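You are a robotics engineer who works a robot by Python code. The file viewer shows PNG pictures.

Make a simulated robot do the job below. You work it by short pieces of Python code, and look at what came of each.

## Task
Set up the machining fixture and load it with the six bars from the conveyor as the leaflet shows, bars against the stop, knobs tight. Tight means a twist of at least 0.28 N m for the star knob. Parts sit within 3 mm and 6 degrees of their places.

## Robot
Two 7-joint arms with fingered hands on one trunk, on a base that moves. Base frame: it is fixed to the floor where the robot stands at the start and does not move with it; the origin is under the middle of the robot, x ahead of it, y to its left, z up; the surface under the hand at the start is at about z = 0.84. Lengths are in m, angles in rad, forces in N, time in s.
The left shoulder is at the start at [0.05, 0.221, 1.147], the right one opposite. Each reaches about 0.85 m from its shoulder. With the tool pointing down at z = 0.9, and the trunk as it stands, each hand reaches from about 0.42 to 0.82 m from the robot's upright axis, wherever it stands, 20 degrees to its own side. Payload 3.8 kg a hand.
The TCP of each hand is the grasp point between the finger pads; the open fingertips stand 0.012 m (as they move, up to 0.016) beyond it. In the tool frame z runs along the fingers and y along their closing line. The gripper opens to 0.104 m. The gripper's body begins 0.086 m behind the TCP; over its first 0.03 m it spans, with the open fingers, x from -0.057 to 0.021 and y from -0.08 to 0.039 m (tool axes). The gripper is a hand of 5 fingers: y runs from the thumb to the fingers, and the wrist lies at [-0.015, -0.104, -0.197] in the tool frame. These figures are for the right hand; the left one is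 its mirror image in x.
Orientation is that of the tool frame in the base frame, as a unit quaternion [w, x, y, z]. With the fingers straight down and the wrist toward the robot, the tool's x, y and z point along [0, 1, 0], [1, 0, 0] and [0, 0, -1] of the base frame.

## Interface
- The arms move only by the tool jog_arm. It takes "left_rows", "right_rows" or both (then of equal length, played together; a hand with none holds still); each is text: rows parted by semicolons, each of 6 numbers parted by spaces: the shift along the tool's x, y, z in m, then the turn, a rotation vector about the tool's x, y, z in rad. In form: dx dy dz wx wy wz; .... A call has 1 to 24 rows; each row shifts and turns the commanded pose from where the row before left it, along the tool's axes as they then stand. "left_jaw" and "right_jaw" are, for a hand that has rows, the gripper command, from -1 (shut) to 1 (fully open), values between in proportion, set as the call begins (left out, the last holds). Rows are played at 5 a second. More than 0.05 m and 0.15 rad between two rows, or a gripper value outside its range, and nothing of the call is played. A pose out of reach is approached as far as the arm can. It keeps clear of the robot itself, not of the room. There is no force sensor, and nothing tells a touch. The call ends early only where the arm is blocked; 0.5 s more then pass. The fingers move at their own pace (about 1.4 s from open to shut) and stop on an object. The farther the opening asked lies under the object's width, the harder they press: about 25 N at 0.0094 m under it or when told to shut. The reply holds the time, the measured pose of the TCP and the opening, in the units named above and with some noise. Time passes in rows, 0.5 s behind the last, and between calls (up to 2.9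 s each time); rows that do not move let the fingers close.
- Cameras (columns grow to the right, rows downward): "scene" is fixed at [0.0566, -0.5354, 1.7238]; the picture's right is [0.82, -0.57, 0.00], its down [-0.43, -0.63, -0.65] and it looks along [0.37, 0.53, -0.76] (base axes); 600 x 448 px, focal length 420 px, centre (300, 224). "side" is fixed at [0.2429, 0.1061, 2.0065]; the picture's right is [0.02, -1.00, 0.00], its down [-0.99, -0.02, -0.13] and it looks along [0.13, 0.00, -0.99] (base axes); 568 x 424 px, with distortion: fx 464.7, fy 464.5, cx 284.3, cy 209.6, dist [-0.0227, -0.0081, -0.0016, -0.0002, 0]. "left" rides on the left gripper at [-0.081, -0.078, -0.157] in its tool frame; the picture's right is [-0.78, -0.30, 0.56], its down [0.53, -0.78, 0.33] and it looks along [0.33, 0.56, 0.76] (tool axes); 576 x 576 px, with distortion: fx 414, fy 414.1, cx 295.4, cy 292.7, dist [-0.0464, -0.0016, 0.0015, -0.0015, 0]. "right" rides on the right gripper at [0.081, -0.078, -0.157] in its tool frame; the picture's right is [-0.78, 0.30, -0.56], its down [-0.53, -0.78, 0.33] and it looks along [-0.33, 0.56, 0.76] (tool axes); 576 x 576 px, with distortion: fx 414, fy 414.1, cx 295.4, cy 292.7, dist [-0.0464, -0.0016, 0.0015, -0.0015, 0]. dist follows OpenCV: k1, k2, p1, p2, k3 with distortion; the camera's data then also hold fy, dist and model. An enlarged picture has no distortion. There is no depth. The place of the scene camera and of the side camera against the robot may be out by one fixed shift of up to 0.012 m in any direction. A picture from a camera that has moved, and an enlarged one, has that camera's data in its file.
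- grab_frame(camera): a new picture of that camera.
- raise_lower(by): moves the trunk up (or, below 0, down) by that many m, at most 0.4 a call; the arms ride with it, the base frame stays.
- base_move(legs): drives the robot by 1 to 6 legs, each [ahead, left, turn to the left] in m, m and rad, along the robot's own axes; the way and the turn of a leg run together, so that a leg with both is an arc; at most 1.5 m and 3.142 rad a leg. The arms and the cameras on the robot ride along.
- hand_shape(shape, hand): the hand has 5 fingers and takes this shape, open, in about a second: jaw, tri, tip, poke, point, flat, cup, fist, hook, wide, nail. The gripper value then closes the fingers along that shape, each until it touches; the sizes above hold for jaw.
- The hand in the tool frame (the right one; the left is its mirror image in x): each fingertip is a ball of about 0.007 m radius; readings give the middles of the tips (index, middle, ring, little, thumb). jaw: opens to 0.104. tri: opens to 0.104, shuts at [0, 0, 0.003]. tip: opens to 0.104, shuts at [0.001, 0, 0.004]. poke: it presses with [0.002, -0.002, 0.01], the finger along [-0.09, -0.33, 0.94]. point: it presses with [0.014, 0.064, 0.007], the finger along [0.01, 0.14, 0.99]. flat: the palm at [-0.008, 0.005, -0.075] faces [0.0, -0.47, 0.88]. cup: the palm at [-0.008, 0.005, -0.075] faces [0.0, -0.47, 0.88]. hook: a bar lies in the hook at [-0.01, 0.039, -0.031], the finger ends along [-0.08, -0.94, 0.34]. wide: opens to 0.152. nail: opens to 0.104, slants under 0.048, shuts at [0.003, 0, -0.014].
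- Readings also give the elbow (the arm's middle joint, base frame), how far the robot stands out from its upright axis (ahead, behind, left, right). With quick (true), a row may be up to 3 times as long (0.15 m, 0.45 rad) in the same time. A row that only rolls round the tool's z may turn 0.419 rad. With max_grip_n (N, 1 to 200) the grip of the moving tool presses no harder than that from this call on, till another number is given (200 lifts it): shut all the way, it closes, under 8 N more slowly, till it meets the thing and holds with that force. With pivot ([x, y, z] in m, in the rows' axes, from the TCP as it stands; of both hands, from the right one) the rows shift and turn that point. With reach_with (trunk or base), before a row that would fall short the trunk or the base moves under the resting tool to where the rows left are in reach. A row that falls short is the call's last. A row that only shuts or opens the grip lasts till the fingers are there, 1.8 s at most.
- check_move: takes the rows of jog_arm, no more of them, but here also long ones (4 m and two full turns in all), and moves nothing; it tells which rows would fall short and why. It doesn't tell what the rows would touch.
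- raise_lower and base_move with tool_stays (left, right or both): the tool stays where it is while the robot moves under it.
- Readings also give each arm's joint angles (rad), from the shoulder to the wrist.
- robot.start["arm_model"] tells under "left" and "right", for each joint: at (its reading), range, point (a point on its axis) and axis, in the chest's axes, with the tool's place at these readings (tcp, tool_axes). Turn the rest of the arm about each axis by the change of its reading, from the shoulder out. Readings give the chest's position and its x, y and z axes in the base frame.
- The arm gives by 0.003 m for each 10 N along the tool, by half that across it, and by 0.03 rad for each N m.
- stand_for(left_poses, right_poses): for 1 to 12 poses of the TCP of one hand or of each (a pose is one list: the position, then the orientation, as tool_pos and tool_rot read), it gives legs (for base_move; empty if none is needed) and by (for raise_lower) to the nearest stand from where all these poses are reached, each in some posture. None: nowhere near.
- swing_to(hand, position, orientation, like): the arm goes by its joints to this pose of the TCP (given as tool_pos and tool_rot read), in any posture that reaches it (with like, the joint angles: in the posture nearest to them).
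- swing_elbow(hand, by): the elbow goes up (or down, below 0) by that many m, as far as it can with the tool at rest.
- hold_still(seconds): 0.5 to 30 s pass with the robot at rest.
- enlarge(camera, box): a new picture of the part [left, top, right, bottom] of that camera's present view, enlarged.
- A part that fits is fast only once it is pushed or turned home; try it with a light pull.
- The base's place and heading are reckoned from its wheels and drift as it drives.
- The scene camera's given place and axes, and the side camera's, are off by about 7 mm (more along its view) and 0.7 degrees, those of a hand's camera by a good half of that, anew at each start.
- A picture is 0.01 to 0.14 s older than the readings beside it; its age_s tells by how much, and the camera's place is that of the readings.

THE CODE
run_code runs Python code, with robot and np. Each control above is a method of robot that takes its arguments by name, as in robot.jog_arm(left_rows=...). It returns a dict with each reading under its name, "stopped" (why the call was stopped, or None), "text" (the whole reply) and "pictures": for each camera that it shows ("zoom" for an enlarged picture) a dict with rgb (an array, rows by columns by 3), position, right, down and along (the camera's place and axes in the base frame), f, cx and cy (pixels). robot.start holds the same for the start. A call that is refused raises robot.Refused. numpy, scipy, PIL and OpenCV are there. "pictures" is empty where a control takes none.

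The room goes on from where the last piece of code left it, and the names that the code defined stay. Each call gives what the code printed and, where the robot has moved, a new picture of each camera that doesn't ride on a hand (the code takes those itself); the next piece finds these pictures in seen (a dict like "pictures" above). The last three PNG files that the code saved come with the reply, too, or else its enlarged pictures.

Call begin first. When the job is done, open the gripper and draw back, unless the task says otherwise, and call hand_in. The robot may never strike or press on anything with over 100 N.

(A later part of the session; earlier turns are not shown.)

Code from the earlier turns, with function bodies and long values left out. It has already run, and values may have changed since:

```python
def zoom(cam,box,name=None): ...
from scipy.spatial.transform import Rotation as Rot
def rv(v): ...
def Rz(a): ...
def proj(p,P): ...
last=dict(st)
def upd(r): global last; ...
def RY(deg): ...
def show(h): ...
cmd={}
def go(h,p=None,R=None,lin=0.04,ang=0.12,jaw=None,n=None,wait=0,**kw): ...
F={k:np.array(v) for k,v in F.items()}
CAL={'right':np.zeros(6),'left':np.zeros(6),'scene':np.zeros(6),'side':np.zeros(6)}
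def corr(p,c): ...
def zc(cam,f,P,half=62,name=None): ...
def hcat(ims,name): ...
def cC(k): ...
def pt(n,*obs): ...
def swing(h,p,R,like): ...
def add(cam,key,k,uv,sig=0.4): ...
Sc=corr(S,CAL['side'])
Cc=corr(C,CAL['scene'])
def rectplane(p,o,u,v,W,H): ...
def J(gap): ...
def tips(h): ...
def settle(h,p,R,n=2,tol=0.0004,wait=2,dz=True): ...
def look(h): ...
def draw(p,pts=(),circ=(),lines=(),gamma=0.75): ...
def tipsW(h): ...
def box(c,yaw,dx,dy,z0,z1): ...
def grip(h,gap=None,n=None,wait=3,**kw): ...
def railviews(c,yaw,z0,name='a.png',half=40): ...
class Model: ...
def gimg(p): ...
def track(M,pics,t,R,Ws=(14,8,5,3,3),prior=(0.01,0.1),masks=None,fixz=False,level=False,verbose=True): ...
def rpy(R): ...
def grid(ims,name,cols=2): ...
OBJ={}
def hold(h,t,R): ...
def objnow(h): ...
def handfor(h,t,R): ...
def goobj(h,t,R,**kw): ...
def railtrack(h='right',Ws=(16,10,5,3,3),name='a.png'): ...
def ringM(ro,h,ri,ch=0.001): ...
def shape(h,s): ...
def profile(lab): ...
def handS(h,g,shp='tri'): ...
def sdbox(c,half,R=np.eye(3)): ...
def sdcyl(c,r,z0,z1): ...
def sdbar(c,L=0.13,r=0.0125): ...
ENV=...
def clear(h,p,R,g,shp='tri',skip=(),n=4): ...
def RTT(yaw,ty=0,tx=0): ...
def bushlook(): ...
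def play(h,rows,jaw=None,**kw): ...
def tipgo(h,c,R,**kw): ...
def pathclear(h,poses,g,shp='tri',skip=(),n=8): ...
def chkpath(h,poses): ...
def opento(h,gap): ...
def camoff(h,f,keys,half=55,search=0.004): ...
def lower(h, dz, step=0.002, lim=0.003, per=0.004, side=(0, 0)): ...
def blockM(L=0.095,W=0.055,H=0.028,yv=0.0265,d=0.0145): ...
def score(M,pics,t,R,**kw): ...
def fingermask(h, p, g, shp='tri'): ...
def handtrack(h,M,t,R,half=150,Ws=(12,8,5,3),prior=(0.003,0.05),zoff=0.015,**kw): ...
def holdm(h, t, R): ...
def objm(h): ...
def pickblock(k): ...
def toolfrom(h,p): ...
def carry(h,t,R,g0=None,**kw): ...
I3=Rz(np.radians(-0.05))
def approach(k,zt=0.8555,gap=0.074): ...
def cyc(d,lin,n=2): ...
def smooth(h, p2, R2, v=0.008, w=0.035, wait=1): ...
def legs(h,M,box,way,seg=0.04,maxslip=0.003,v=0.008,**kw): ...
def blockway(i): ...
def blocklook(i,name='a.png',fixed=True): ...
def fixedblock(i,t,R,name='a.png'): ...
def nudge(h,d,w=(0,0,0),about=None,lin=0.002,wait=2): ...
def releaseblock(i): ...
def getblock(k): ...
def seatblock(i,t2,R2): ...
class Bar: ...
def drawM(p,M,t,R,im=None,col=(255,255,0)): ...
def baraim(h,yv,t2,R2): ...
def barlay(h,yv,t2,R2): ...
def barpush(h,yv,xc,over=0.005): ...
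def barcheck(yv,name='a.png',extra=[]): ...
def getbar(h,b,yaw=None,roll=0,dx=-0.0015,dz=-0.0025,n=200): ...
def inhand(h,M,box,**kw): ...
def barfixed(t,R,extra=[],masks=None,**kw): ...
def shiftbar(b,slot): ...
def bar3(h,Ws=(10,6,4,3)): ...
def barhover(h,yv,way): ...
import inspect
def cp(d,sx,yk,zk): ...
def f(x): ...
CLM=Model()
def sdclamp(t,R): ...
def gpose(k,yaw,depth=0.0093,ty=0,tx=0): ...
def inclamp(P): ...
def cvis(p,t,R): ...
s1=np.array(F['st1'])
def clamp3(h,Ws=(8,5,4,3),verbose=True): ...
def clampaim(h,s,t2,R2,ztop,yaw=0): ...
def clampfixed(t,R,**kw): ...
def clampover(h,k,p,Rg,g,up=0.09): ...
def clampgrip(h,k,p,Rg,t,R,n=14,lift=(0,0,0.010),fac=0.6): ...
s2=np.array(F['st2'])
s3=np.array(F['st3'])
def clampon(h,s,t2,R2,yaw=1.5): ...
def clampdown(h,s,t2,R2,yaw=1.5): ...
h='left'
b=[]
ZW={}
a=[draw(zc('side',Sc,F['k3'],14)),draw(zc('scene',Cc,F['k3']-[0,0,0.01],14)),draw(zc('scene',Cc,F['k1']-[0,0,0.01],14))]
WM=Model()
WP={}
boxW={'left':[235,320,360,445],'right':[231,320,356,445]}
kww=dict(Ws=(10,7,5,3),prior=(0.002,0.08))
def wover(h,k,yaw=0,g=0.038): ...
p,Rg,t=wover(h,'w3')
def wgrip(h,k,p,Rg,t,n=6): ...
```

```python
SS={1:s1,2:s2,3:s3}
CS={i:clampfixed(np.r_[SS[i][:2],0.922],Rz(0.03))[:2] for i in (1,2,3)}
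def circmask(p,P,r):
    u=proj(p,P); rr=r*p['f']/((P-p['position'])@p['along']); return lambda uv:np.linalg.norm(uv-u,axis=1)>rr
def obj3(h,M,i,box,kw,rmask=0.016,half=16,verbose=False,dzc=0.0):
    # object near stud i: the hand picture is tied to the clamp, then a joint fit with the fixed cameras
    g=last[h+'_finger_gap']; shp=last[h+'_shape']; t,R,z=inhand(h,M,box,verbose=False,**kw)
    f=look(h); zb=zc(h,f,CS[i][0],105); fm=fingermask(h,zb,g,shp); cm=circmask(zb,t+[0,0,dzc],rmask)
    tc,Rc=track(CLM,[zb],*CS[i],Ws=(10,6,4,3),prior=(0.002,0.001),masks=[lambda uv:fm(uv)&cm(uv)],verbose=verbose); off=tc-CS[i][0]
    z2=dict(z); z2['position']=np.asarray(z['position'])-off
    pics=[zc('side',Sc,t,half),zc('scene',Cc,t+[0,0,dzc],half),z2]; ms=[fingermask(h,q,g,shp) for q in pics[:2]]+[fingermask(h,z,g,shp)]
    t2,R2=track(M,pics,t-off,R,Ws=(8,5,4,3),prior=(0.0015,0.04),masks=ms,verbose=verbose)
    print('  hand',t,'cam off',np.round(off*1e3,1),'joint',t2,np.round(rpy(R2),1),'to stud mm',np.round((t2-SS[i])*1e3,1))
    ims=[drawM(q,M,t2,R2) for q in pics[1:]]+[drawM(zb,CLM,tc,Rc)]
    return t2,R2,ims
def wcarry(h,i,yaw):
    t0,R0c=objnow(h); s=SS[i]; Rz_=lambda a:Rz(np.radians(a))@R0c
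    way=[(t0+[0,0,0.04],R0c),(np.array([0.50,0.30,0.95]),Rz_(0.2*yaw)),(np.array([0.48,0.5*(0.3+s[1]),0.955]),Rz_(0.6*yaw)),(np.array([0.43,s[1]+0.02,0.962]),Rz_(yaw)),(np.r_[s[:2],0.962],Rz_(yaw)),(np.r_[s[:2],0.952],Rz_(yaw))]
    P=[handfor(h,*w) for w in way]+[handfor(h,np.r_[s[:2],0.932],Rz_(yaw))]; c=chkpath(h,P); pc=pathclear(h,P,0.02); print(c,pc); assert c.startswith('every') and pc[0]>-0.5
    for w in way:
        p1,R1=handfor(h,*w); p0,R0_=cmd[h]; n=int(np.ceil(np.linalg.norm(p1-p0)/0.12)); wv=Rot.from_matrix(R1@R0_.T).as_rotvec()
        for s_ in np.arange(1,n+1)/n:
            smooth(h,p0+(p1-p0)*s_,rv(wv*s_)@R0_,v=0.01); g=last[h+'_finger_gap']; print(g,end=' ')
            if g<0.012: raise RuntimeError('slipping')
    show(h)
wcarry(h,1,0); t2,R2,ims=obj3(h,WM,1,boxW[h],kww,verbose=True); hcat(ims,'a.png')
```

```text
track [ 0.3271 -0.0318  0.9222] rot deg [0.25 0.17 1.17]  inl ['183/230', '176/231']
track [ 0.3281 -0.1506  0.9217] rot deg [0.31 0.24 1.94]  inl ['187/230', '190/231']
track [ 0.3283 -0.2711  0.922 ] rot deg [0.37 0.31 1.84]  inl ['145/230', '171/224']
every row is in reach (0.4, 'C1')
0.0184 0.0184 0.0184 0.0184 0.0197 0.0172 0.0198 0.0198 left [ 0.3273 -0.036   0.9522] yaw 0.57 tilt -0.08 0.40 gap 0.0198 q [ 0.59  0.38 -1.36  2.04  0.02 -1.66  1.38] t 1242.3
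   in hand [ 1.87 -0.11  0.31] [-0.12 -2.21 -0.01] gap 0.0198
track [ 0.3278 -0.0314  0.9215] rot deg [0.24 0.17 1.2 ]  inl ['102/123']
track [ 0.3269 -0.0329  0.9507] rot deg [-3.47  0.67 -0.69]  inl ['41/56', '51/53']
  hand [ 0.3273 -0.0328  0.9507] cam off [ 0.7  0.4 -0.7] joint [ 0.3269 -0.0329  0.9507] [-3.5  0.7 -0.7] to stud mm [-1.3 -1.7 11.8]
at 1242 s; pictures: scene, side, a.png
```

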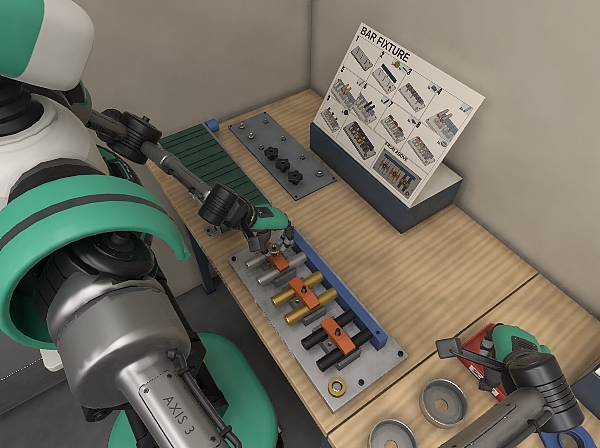

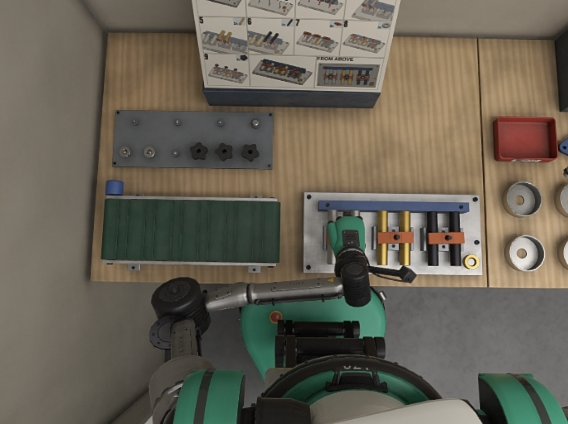

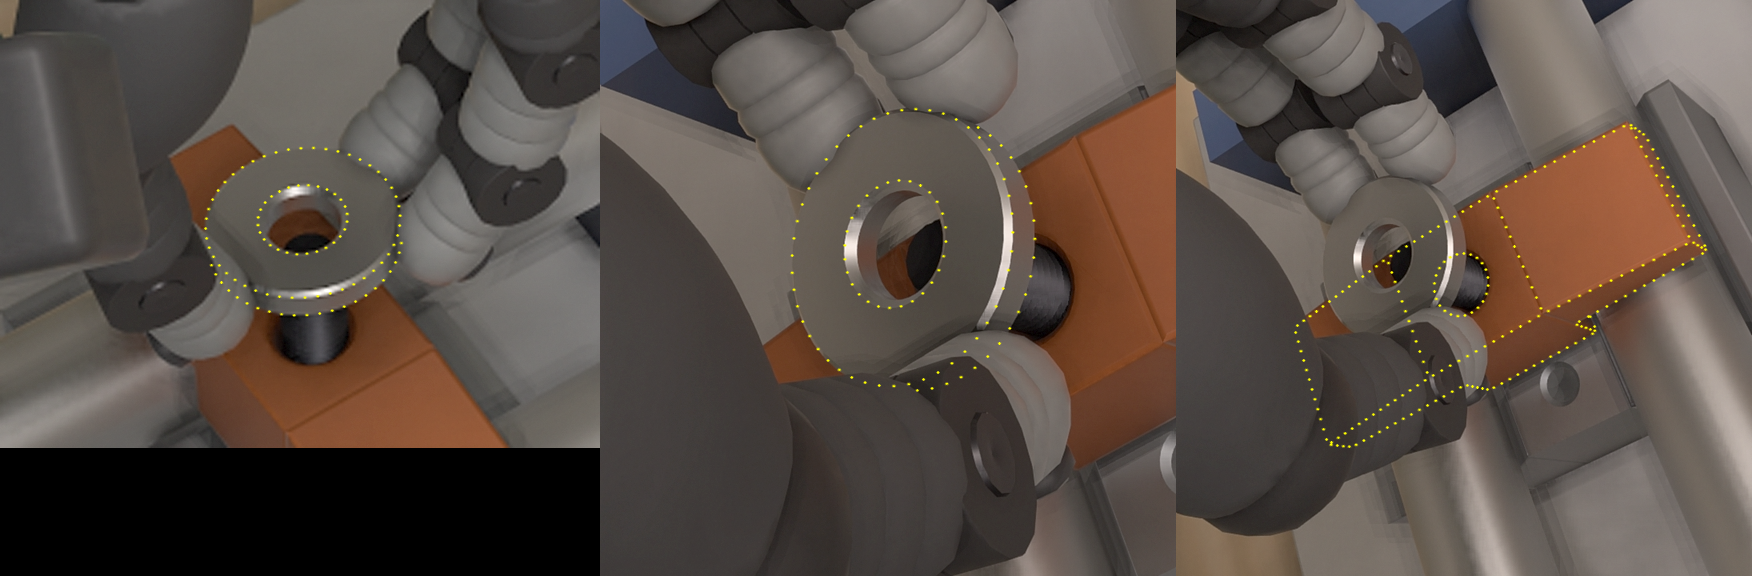

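```python
def waim(h,i,t2,R2,z=0.9460,n=3):
    for k in range(n):
        w=np.degrees(np.cross(R2[:,2],[0,0,1])); nudge(h,np.r_[SS[i][:2],z]-t2,0.6*w,about=t2)
        t2,R2,ims=obj3(h,WM,i,boxW[h],kww); e=(t2-SS[i])[:2]
        if np.linalg.norm(e)<0.0006: break
    hcat(ims,'a.png'); return t2,R2
t2,R2=waim(h,1,t2,R2)
```

```text
in hand [1.45 0.21 0.26] [0.48 1.32 0.04] gap 0.0199
  hand [ 0.3291 -0.032   0.9455] cam off [ 0.3 -0.2 -0.3] joint [ 0.3283 -0.0323  0.9469] [-0.4  1.6 -0.6] to stud mm [ 0.1 -1.1  8.1]
   in hand [ 1.77 -0.01  0.66] [-1.08 -0.16 -0.06] gap 0.0183
  hand [ 0.3295 -0.0297  0.9463] cam off [1.1 0.4 1. ] joint [ 0.328  -0.0306  0.9463] [-0.4 -1.5 -0.5] to stud mm [-0.2  0.5  7.5]
at 1244 s; pictures: scene, side, a.png
```

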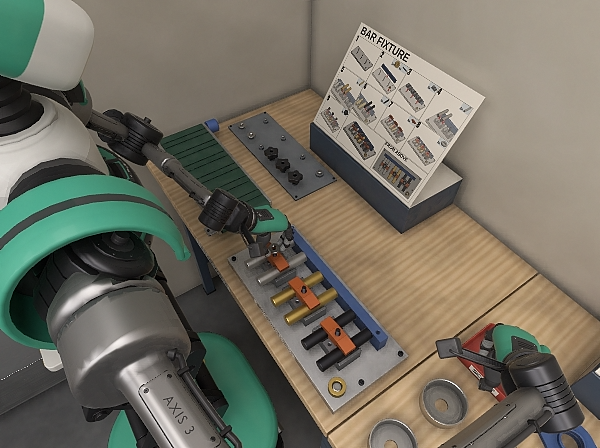

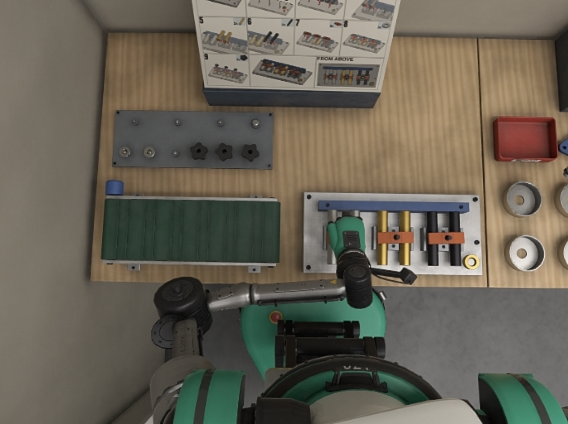

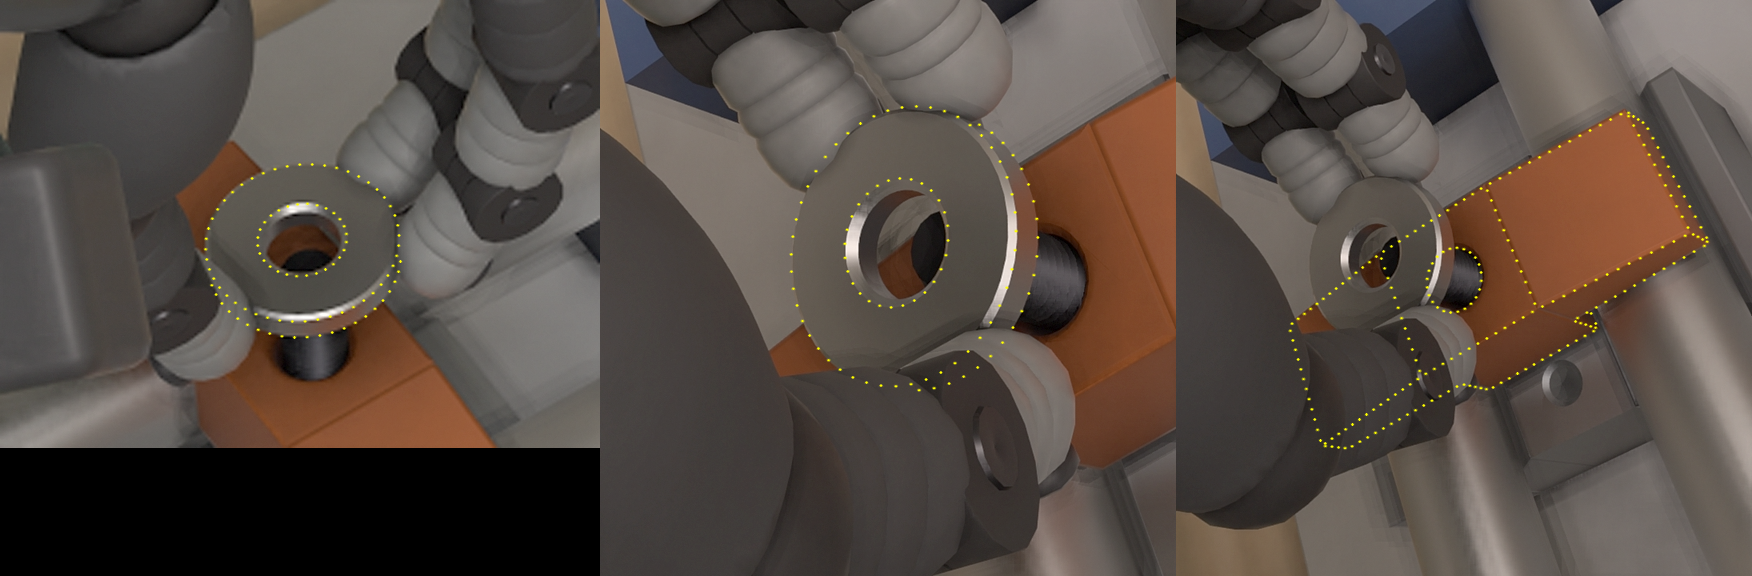

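```python
def wstep(h,i,dz,t2=None):
    d=np.zeros(3) if t2 is None else 0.5*np.r_[(SS[i]-t2)[:2],0]
    go(h,cmd[h][0]+d+[0,0,-dz],lin=0.0012,wait=2); return obj3(h,WM,i,boxW[h],kww)
t2,R2,i1=wstep(h,1,0.0035,t2)
if abs(rpy(R2)[:2]).max()<6: t2,R2,ims=wstep(h,1,0.004,t2)
grid(i1[:2]+ims[:2],'a.png')
```

```text
in hand [ 1.75 -0.08  0.59] [ 0.18 -0.25  0.01] gap 0.0183
  hand [ 0.3285 -0.0296  0.9415] cam off [-0.1  0.9 -0. ] joint [ 0.328  -0.0312  0.943 ] [-0.  -1.5 -0.6] to stud mm [-0.2 -0.   4.1]
   in hand [ 1.83 -0.01  0.67] [-0.28  0.63 -0.01] gap 0.0183
  hand [ 0.3273 -0.0305  0.9371] cam off [-1.2 -0.1  0.8] joint [ 0.3278 -0.0312  0.9379] [ 0.4 -1.9 -0.5] to stud mm [-0.4  0.  -0.9]
at 1247 s; pictures: scene, side, a.png
```

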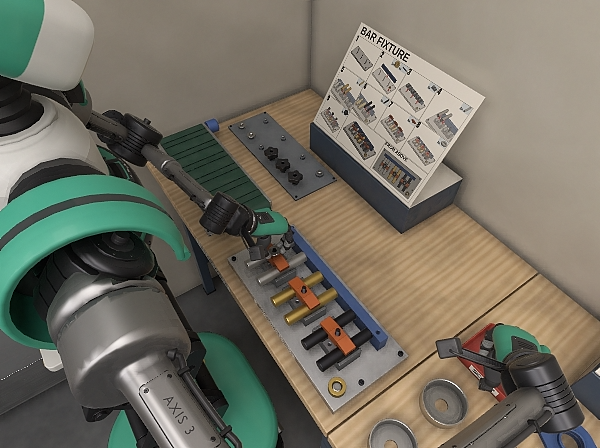

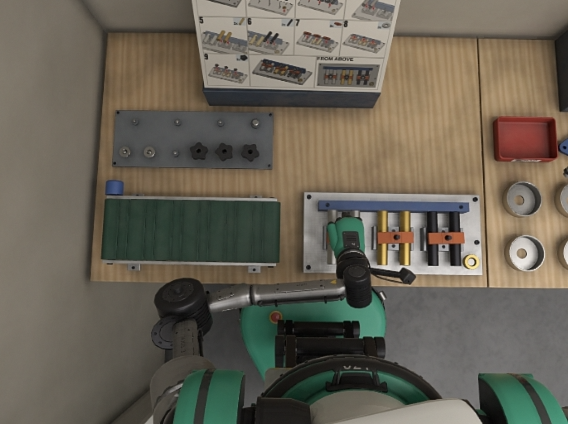

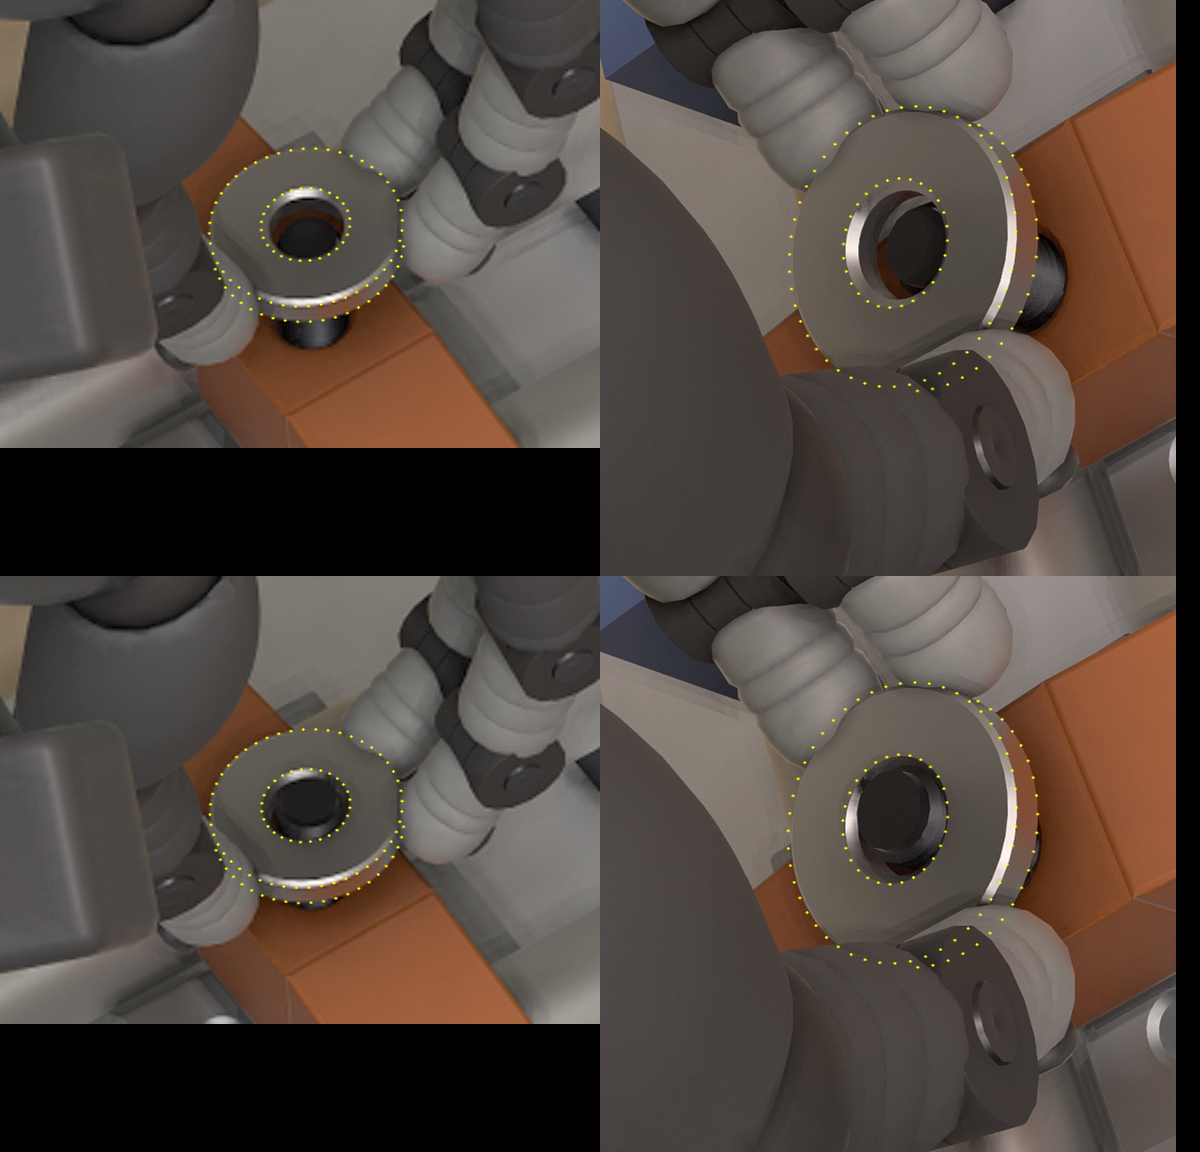

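```python
def wrelease(h,i,t2,zrel=0.931):
    go(h,cmd[h][0]+np.r_[0.5*(SS[i]-t2)[:2],zrel-t2[2]],lin=0.0015,wait=2); t2,R2,ims=obj3(h,WM,i,boxW[h],kww)
    play(h,[np.zeros(6)]*3,J(0.030),max_grip_n=6); opento(h,0.037); z=corr(zoom(h,boxW[h]),CAL[h])
    go(h,cmd[h][0]+[0,0,0.04],lin=0.008); return [ims[1],draw(z)]
def wcheck(i):
    t=np.r_[SS[i][:2],0.927]; pics=[zc('side',Sc,t,14),zc('scene',Cc,t,14)]
    t2,R2=track(WM,pics,t,I3,Ws=(8,5,4,3),prior=(0.002,0.05)); CS[i]=clampfixed(*CS[i])[:2]; return t2,R2,[drawM(q,WM,t2,R2) for q in pics]
i0=wrelease(h,1,t2); go(h,(0.44,0.16,1.01),RY(0)); go(h,(0.48,0.40,1.0),RY(0))
t2,R2,ims=wcheck(1); grid(i0+ims,'b.png')
p,Rg,t=wover(h,'w2'); assert np.linalg.norm(t-WP['w2'])<0.0035
wgrip(h,'w2',p,Rg,t)
```

```text
in hand [1.87 0.14 0.58] [0.11 0.33 0.02] gap 0.0183
  hand [ 0.3278 -0.0302  0.9297] cam off [-0.8  0.  -0.3] joint [ 0.328  -0.031   0.9316] [ 0.7 -2.1 -0.6] to stud mm [-0.3  0.2 -7.3]
left tri gap 0.0354 [[-0.0074, 0.026, 0.0035], [0.0095, 0.0247, 0.0036], [0.0242, -0.0065, -0.056], [0.0375, -0.0093, -0.0619], [-0.0007, -0.0266, 0.0032]]
track [ 0.3282 -0.0308  0.9268] rot deg [ 0.89  0.13 -0.73]  inl ['53/94', '70/98']
track [ 0.3271 -0.0317  0.922 ] rot deg [0.28 0.18 1.17]  inl ['157/230', '156/231']
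every row is in reach (2.6, 'tray')
left [0.538  0.4534 0.8771] yaw 0.00 tilt -0.08 -0.08 gap 0.0374 q [ 0.65  0.98 -0.96  1.1   1.21 -0.53  0.05] t 1259.9
left tri gap 0.0374 [[-0.0074, 0.026, 0.0035], [0.0089, 0.0263, 0.0035], [0.0242, -0.0065, -0.056], [0.0375, -0.0093, -0.0619], [0.0003, -0.0275, 0.0025]]
track [0.5394 0.4551 0.8626] rot deg [-0.    0.   -0.05]  inl ['82/94']
off [0.0001 0.0003 0.0014]
left [0.5385 0.4554 0.8632] yaw 0.00 tilt 0.00 0.49 gap 0.0374 q [ 0.64  0.95 -0.96  1.04  1.22 -0.52  0.01] t 1263.8
track [0.5403 0.455  0.8613] rot deg [-0.   -0.08 -0.08]  inl ['88/94']
   in hand [-0.91  1.49  0.75] [0.   0.   0.03] gap 0.0374
left tri gap 0.0201 [[-0.0088, 0.0162, 0.0053], [0.009, 0.0168, 0.0045], [0.0251, -0.0048, -0.0651], [0.037, -0.0053, -0.0715], [0.0001, -0.0202, 0.0035]]
track [0.5401 0.4554 0.8595] rot deg [ 3.35 16.16  1.16]  inl ['21/61']
   in hand [-0.39  0.95  2.55] [16.21  3.52 -1.27] gap 0.0201
track [0.5401 0.4562 0.8692] rot deg [ 5.98 18.19  0.59]  inl ['22/61']
   in hand [0.03 0.99 3.45] [2.2 2.4 0.8] gap 0.02
track [0.5398 0.4561 0.8694] rot deg [ 6.32 14.66  0.32]  inl ['27/59']
   in hand [-0.05  0.63  3.28] [-3.48  0.25  0.48] gap 0.02
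left tri gap 0.02 [[-0.0088, 0.0162, 0.0053], [0.0093, 0.0156, 0.0048], [0.0251, -0.0048, -0.0651], [0.037, -0.0053, -0.0715], [0.0001, -0.0202, 0.0035]]
at 1271 s; pictures: scene, side, b.png, a.png
```

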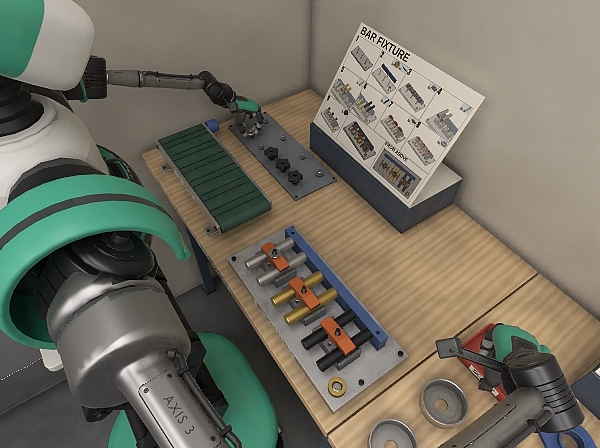

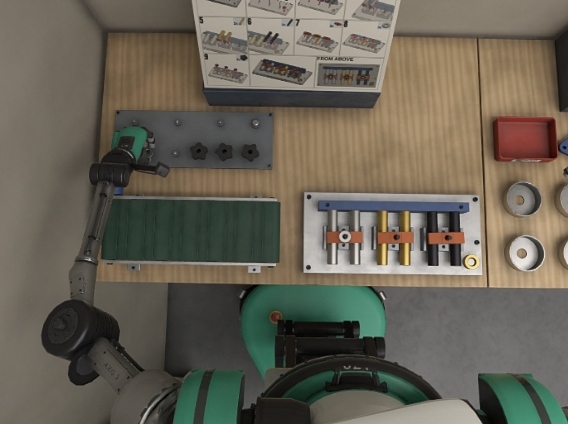

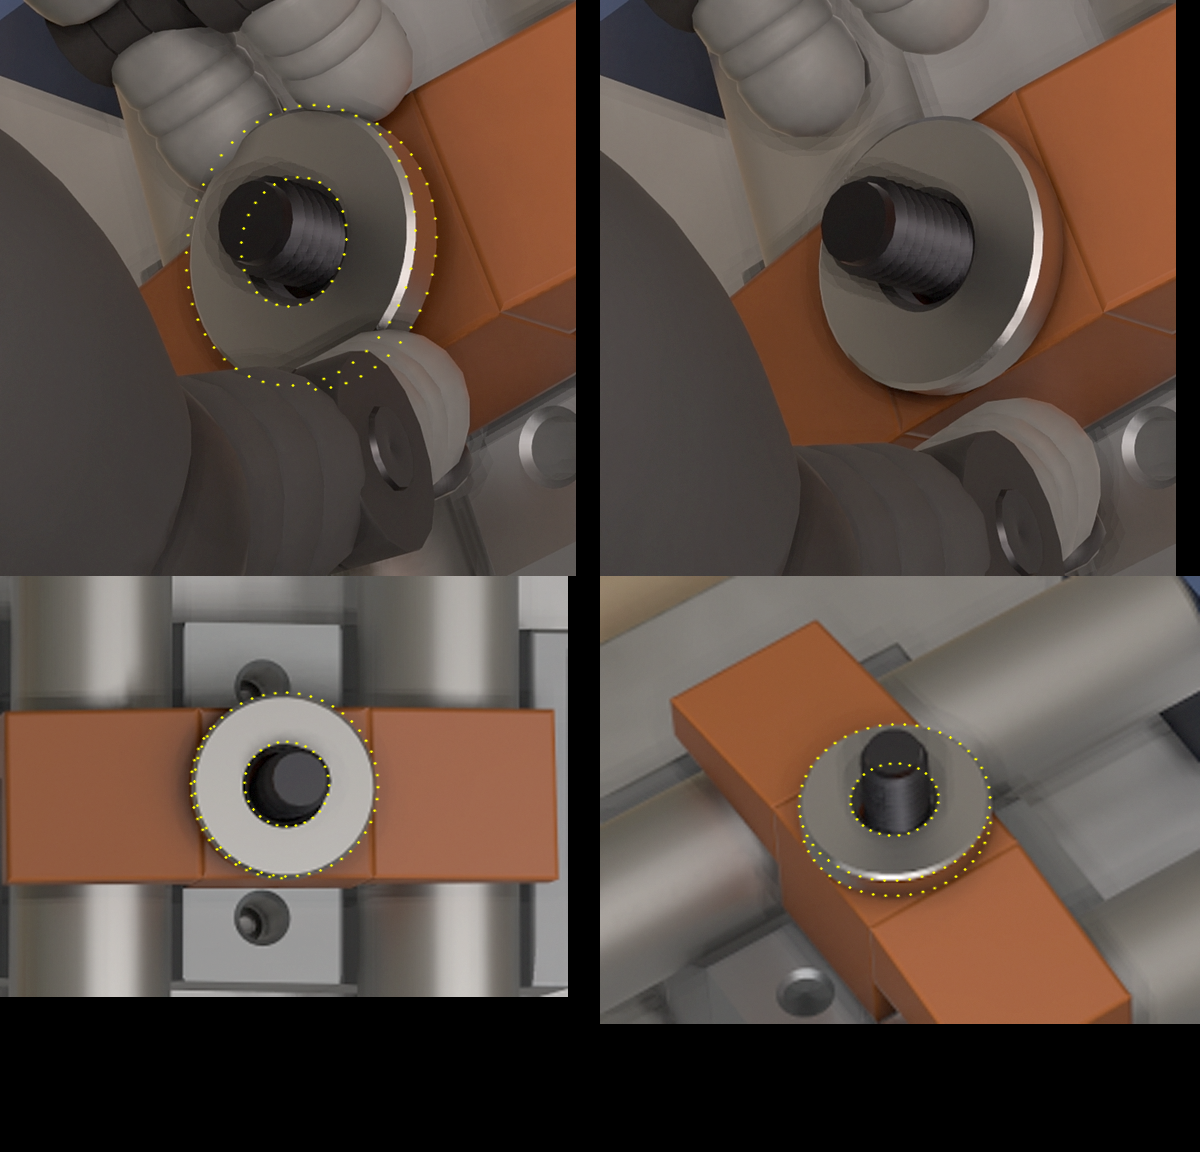

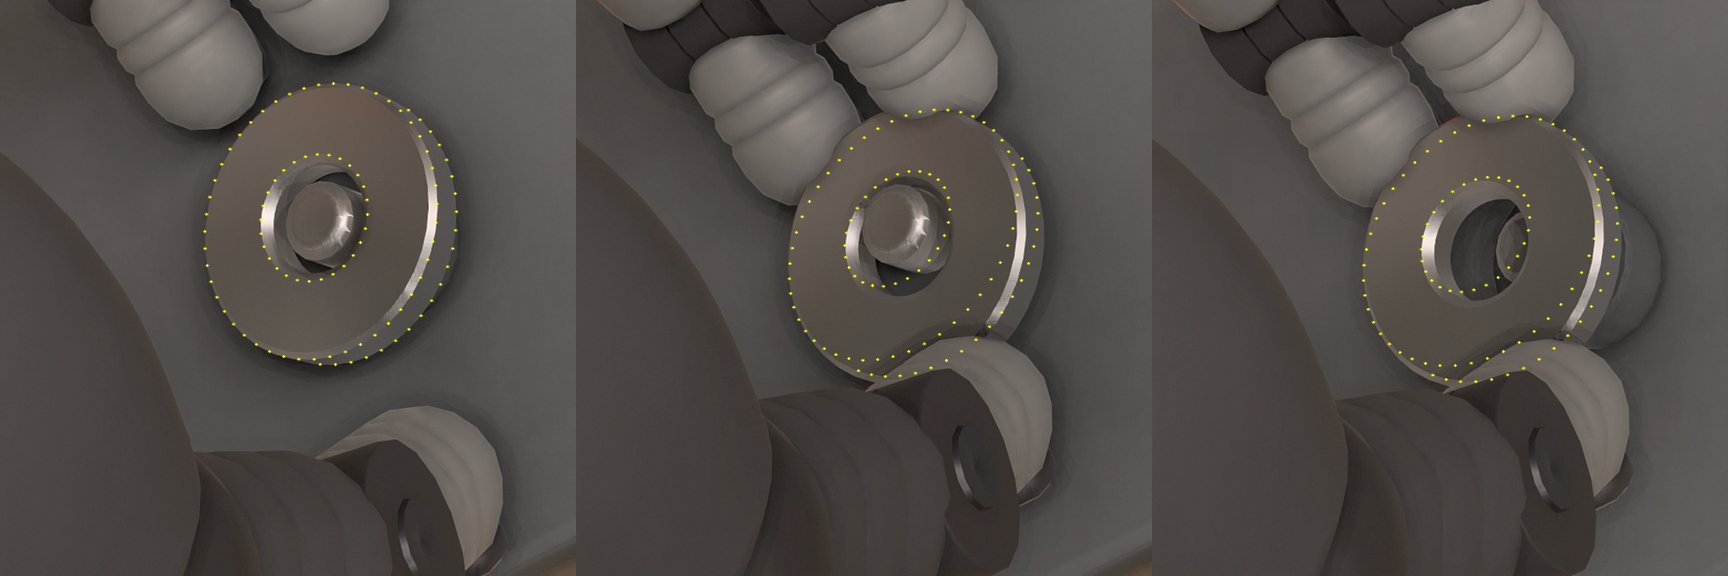

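```python
def refit(h,M,box,R0_=None,rng=0.002,**kw):
    z=corr(zoom(h,box),CAL[h]); p,Rh=toolfrom(h,z); a,B=OBJ[h]; ms=[fingermask(h,z,last[h+'_finger_gap'],last[h+'_shape'])]
    R_=Rh@B if R0_ is None else R0_
    res=[score(M,[z],p+Rh@(a+[dx,dy,0]),R_,Ws=(8,5,4,3),prior=(0.002,0.03),masks=ms) for dx in (-rng,0,rng) for dy in (-rng,0,rng)]
    n,t,R=max(res,key=lambda r:r[0]); OBJ[h]=(Rh.T@(t-p),Rh.T@R); print([r[0] for r in res],t,np.round(rpy(R),1),'in hand',np.round(OBJ[h][0]*1e3,1)); return t,R,z
OBJ[h]=(np.array([0,0,0.0015]),OBJ[h][1]); t,R,z=refit(h,WM,boxW[h],I3); hcat([drawM(z,WM,t,R),draw(zc('scene',Cc,t,14))],'a.png')
kww=dict(Ws=(10,7,5,3),prior=(0.002,0.035))
```

```text
[17, 19, 9, 22, 26, 12, 11, 13, 12] [0.5381 0.4556 0.8713] [-1.3  2.4 -0. ] in hand [-0.5 -1.1  1.4]
at 1271 s; pictures: a.png
```

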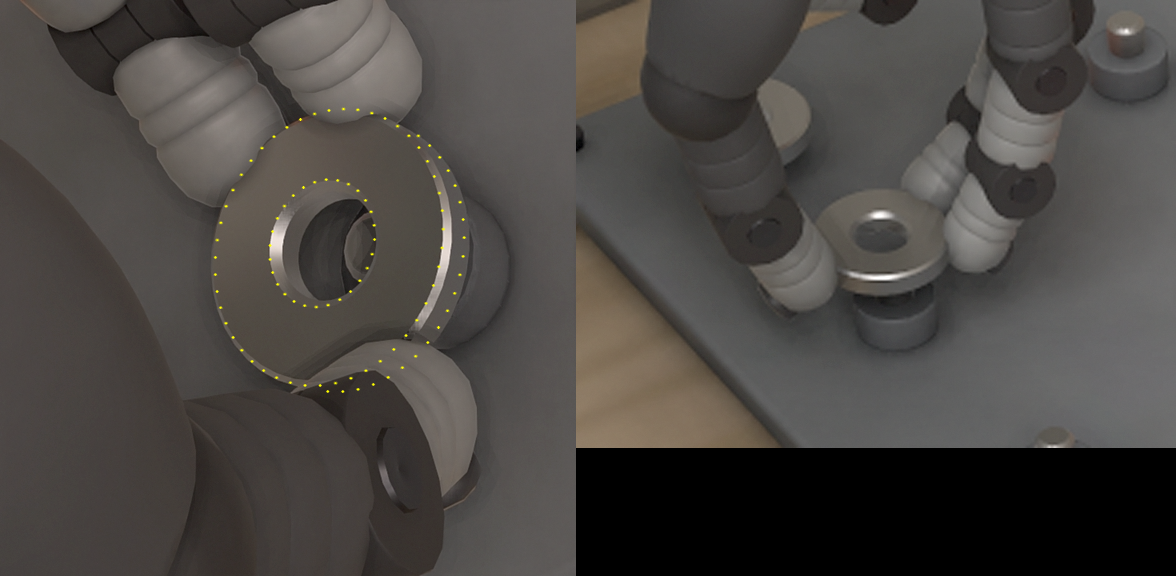

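```python
go(h,cmd[h][0]-[0,0,0.0092],lin=0.002,wait=2); show(h)
play(h,[np.zeros(6)]*3,J(0.030),max_grip_n=6); opento(h,0.037)
go(h,cmd[h][0]+[0,0,-0.0022],lin=0.002,wait=3); show(h)
holdm(h,WP['w2']+[0.001,0,0.0005],I3); t,R,z0=refit(h,WM,boxW[h],I3); i0=drawM(z0,WM,t,R)
grip(h,n=6,wait=5); t,R,z1=refit(h,WM,boxW[h],I3); i1=drawM(z1,WM,t,R)
go(h,cmd[h][0]+[0,0,0.010],lin=0.002,wait=2); t,R,z2=inhand(h,WM,boxW[h],**kww)
upd(robot.hold_still(seconds=3)); t,R,z2=inhand(h,WM,boxW[h],**kww); tips(h)
hcat([i0,i1,drawM(z2,WM,t,R)],'a.png')
```

```text
left [0.5379 0.4549 0.8646] yaw 0.00 tilt -0.08 0.24 gap 0.02 q [ 0.64  0.95 -0.96  1.05  1.22 -0.52  0.01] t 1272.7
left tri gap 0.0376 [[-0.0076, 0.0261, 0.0039], [0.0092, 0.0247, 0.0046], [0.0239, -0.0075, -0.0552], [0.0362, -0.0082, -0.0621], [0.0002, -0.0257, 0.0031]]
left [0.5372 0.455  0.8609] yaw 0.00 tilt -0.08 0.41 gap 0.0376 q [ 0.64  0.95 -0.96  1.04  1.22 -0.52  0.01] t 1276.6
[17, 11, 10, 27, 11, 7, 25, 6, 8] [0.5397 0.4571 0.8618] [-2.   0.8  0. ] in hand [0.5 1.1 0. ]
left tri gap 0.0236 [[-0.0079, 0.0188, 0.0047], [0.0084, 0.0184, 0.0038], [0.0252, -0.0053, -0.0626], [0.036, -0.0066, -0.0673], [-0.0002, -0.0198, 0.003]]
[18, 53, 17, 14, 20, 17, 7, 8, 19] [0.5389 0.4557 0.8618] [ 0.2  1.2 -0. ] in hand [-0.9  0.3 -0. ]
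track [0.5385 0.4567 0.8734] rot deg [1.12 1.72 0.04]  inl ['53/60']
   in hand [-0.74  0.47  0.36] [0.46 0.91 0.01] gap 0.0236
track [0.5383 0.4569 0.8733] rot deg [-0.72  1.25  0.04]  inl ['56/63']
   in hand [-0.28  0.12  0.39] [-0.46 -1.82 -0.04] gap 0.0242
left tri gap 0.0242 [[-0.0085, 0.0183, 0.0037], [0.0084, 0.0184, 0.0038], [0.0248, -0.0047, -0.0631], [0.0372, -0.0069, -0.0688], [-0.0002, -0.0198, 0.003]]
at 1284 s; pictures: scene, side, a.png
```

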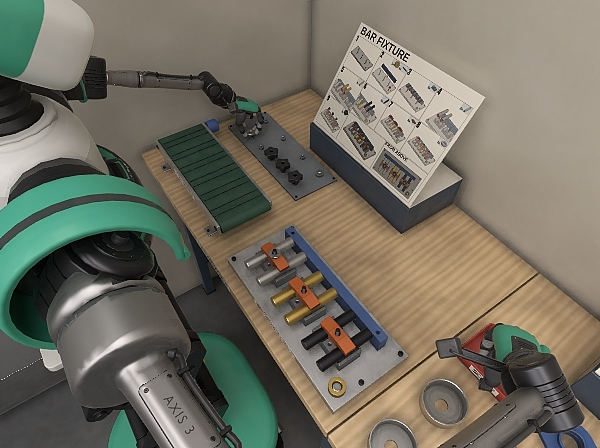

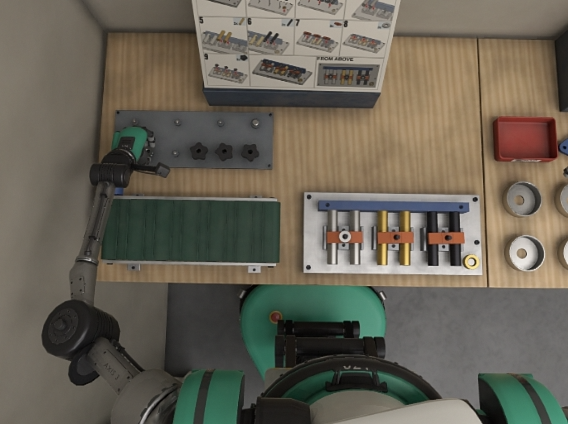

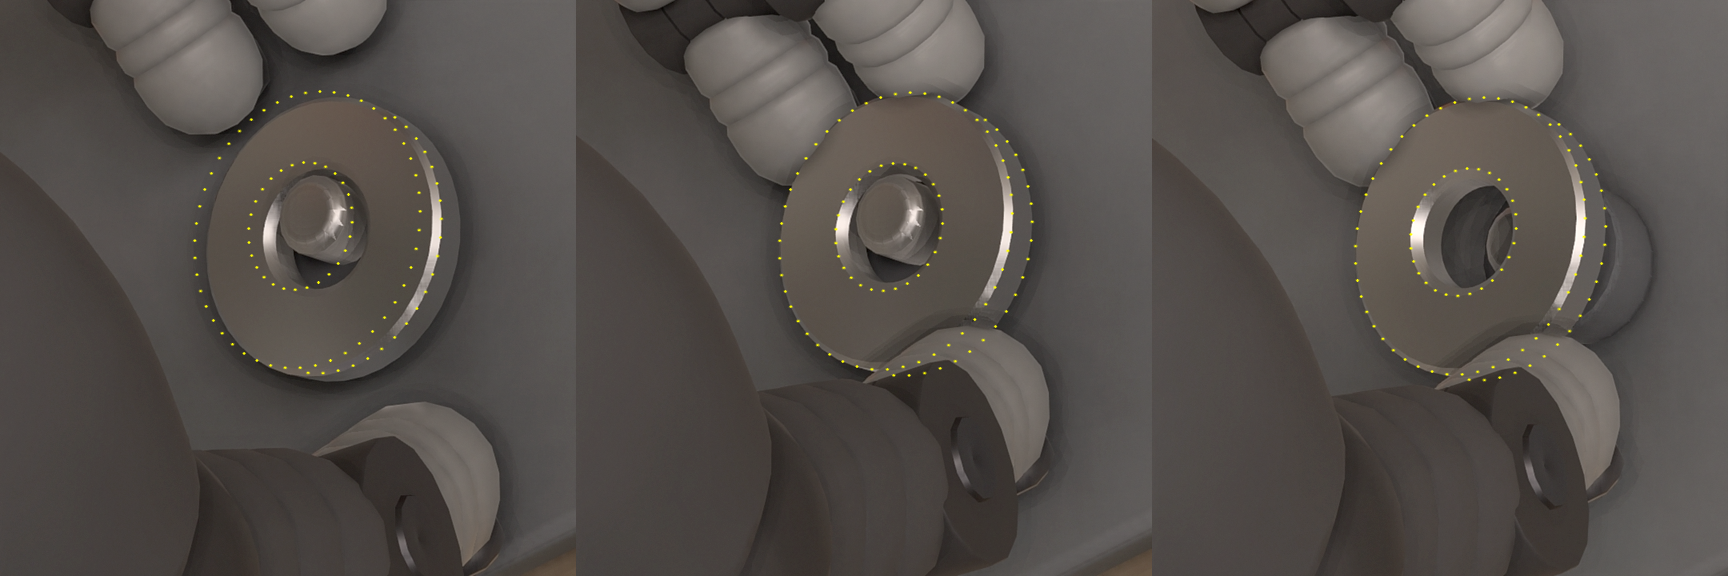

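```python
wcarry(h,2,-20); refit(h,WM,boxW[h],rng=0.001); t2,R2,ims=obj3(h,WM,2,boxW[h],kww,verbose=True); hcat(ims,'b.png')
t2,R2=waim(h,2,t2,R2)
```

```text
every row is in reach (-0.6, 'C2')
Traceback (most recent call last):
  File "code157", line 1, in <module>
    wcarry(h,2,-20); refit(h,WM,boxW[h],rng=0.001); t2,R2,ims=obj3(h,WM,2,boxW[h],kww,verbose=True); hcat(ims,'b.png')
    ~~~~~~^^^^^^^^^
  File "code151", line 19, in wcarry
    P=[handfor(h,*w) for w in way]+[handfor(h,np.r_[s[:2],0.932],Rz_(yaw))]; c=chkpath(h,P); pc=pathclear(h,P,0.02); print(c,pc); assert c.startswith('every') and pc[0]>-0.5
                                                                                                                                         ^^^^^^^^^^^^^^^^^^^^^^^^^^^^^^^^^^^^
AssertionError
at 1284 s; pictures: scene, side
```

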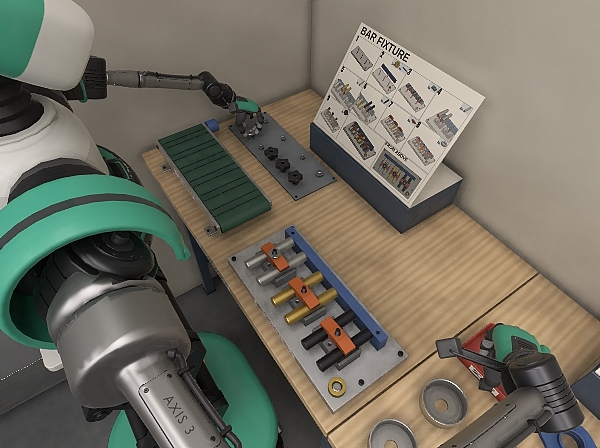

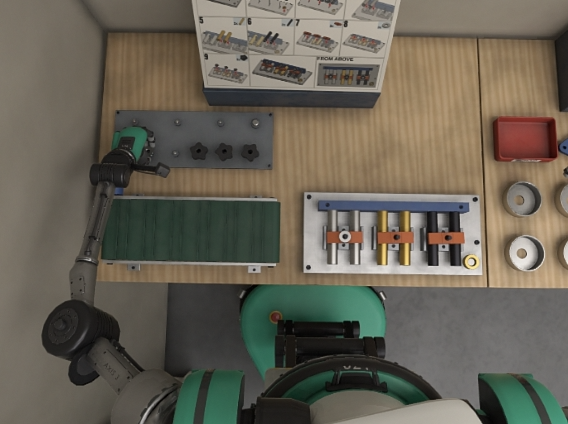

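```python
exec(inspect.getsource(wcarry).replace('0.932','0.934'))
wcarry(h,2,-20); refit(h,WM,boxW[h],rng=0.001); t2,R2,ims=obj3(h,WM,2,boxW[h],kww,verbose=True); hcat(ims,'b.png')
t2,R2=waim(h,2,t2,R2)
```

```text
every row is in reach (1.4, 'C2')
0.0242 0.0238 0.0238 0.0238 0.0238 0.0238 0.0238 0.0238 0.0238 left [ 0.3282 -0.1548  0.9516] yaw -19.79 tilt 0.12 0.23 gap 0.0238 q [ 0.65  0.1  -1.4   1.77  0.08 -1.47  1.12] t 1307.7
[20, 51, 51, 51, 51, 51, 30, 30, 21] [ 0.3279 -0.1536  0.9506] [ -0.3   0.7 -19.8] in hand [-0.6 -0.1  0.4]
   in hand [-0.53 -0.04  0.49] [-0.02  0.04 -0.  ] gap 0.0238
track [ 0.3283 -0.1508  0.9208] rot deg [0.29 0.24 2.  ]  inl ['124/135']
track [ 0.3282 -0.1531  0.9507] rot deg [  0.33   0.39 -19.77]  inl ['45/69', '51/61']
  hand [ 0.328  -0.1536  0.9505] cam off [ 0.2 -0.3 -1. ] joint [ 0.3282 -0.1531  0.9507] [  0.3   0.4 -19.8] to stud mm [ 0.2 -1.8 12.2]
   in hand [-0.96 -0.28  0.36] [-0.45  0.64  0.  ] gap 0.0237
  hand [ 0.3272 -0.1525  0.9468] cam off [ 0.4 -0.9 -0.8] joint [ 0.3275 -0.1513  0.9463] [  1.2  -0.5 -20. ] to stud mm [-0.5  0.1  7.8]
at 1309 s; pictures: scene, side, b.png, a.png
```

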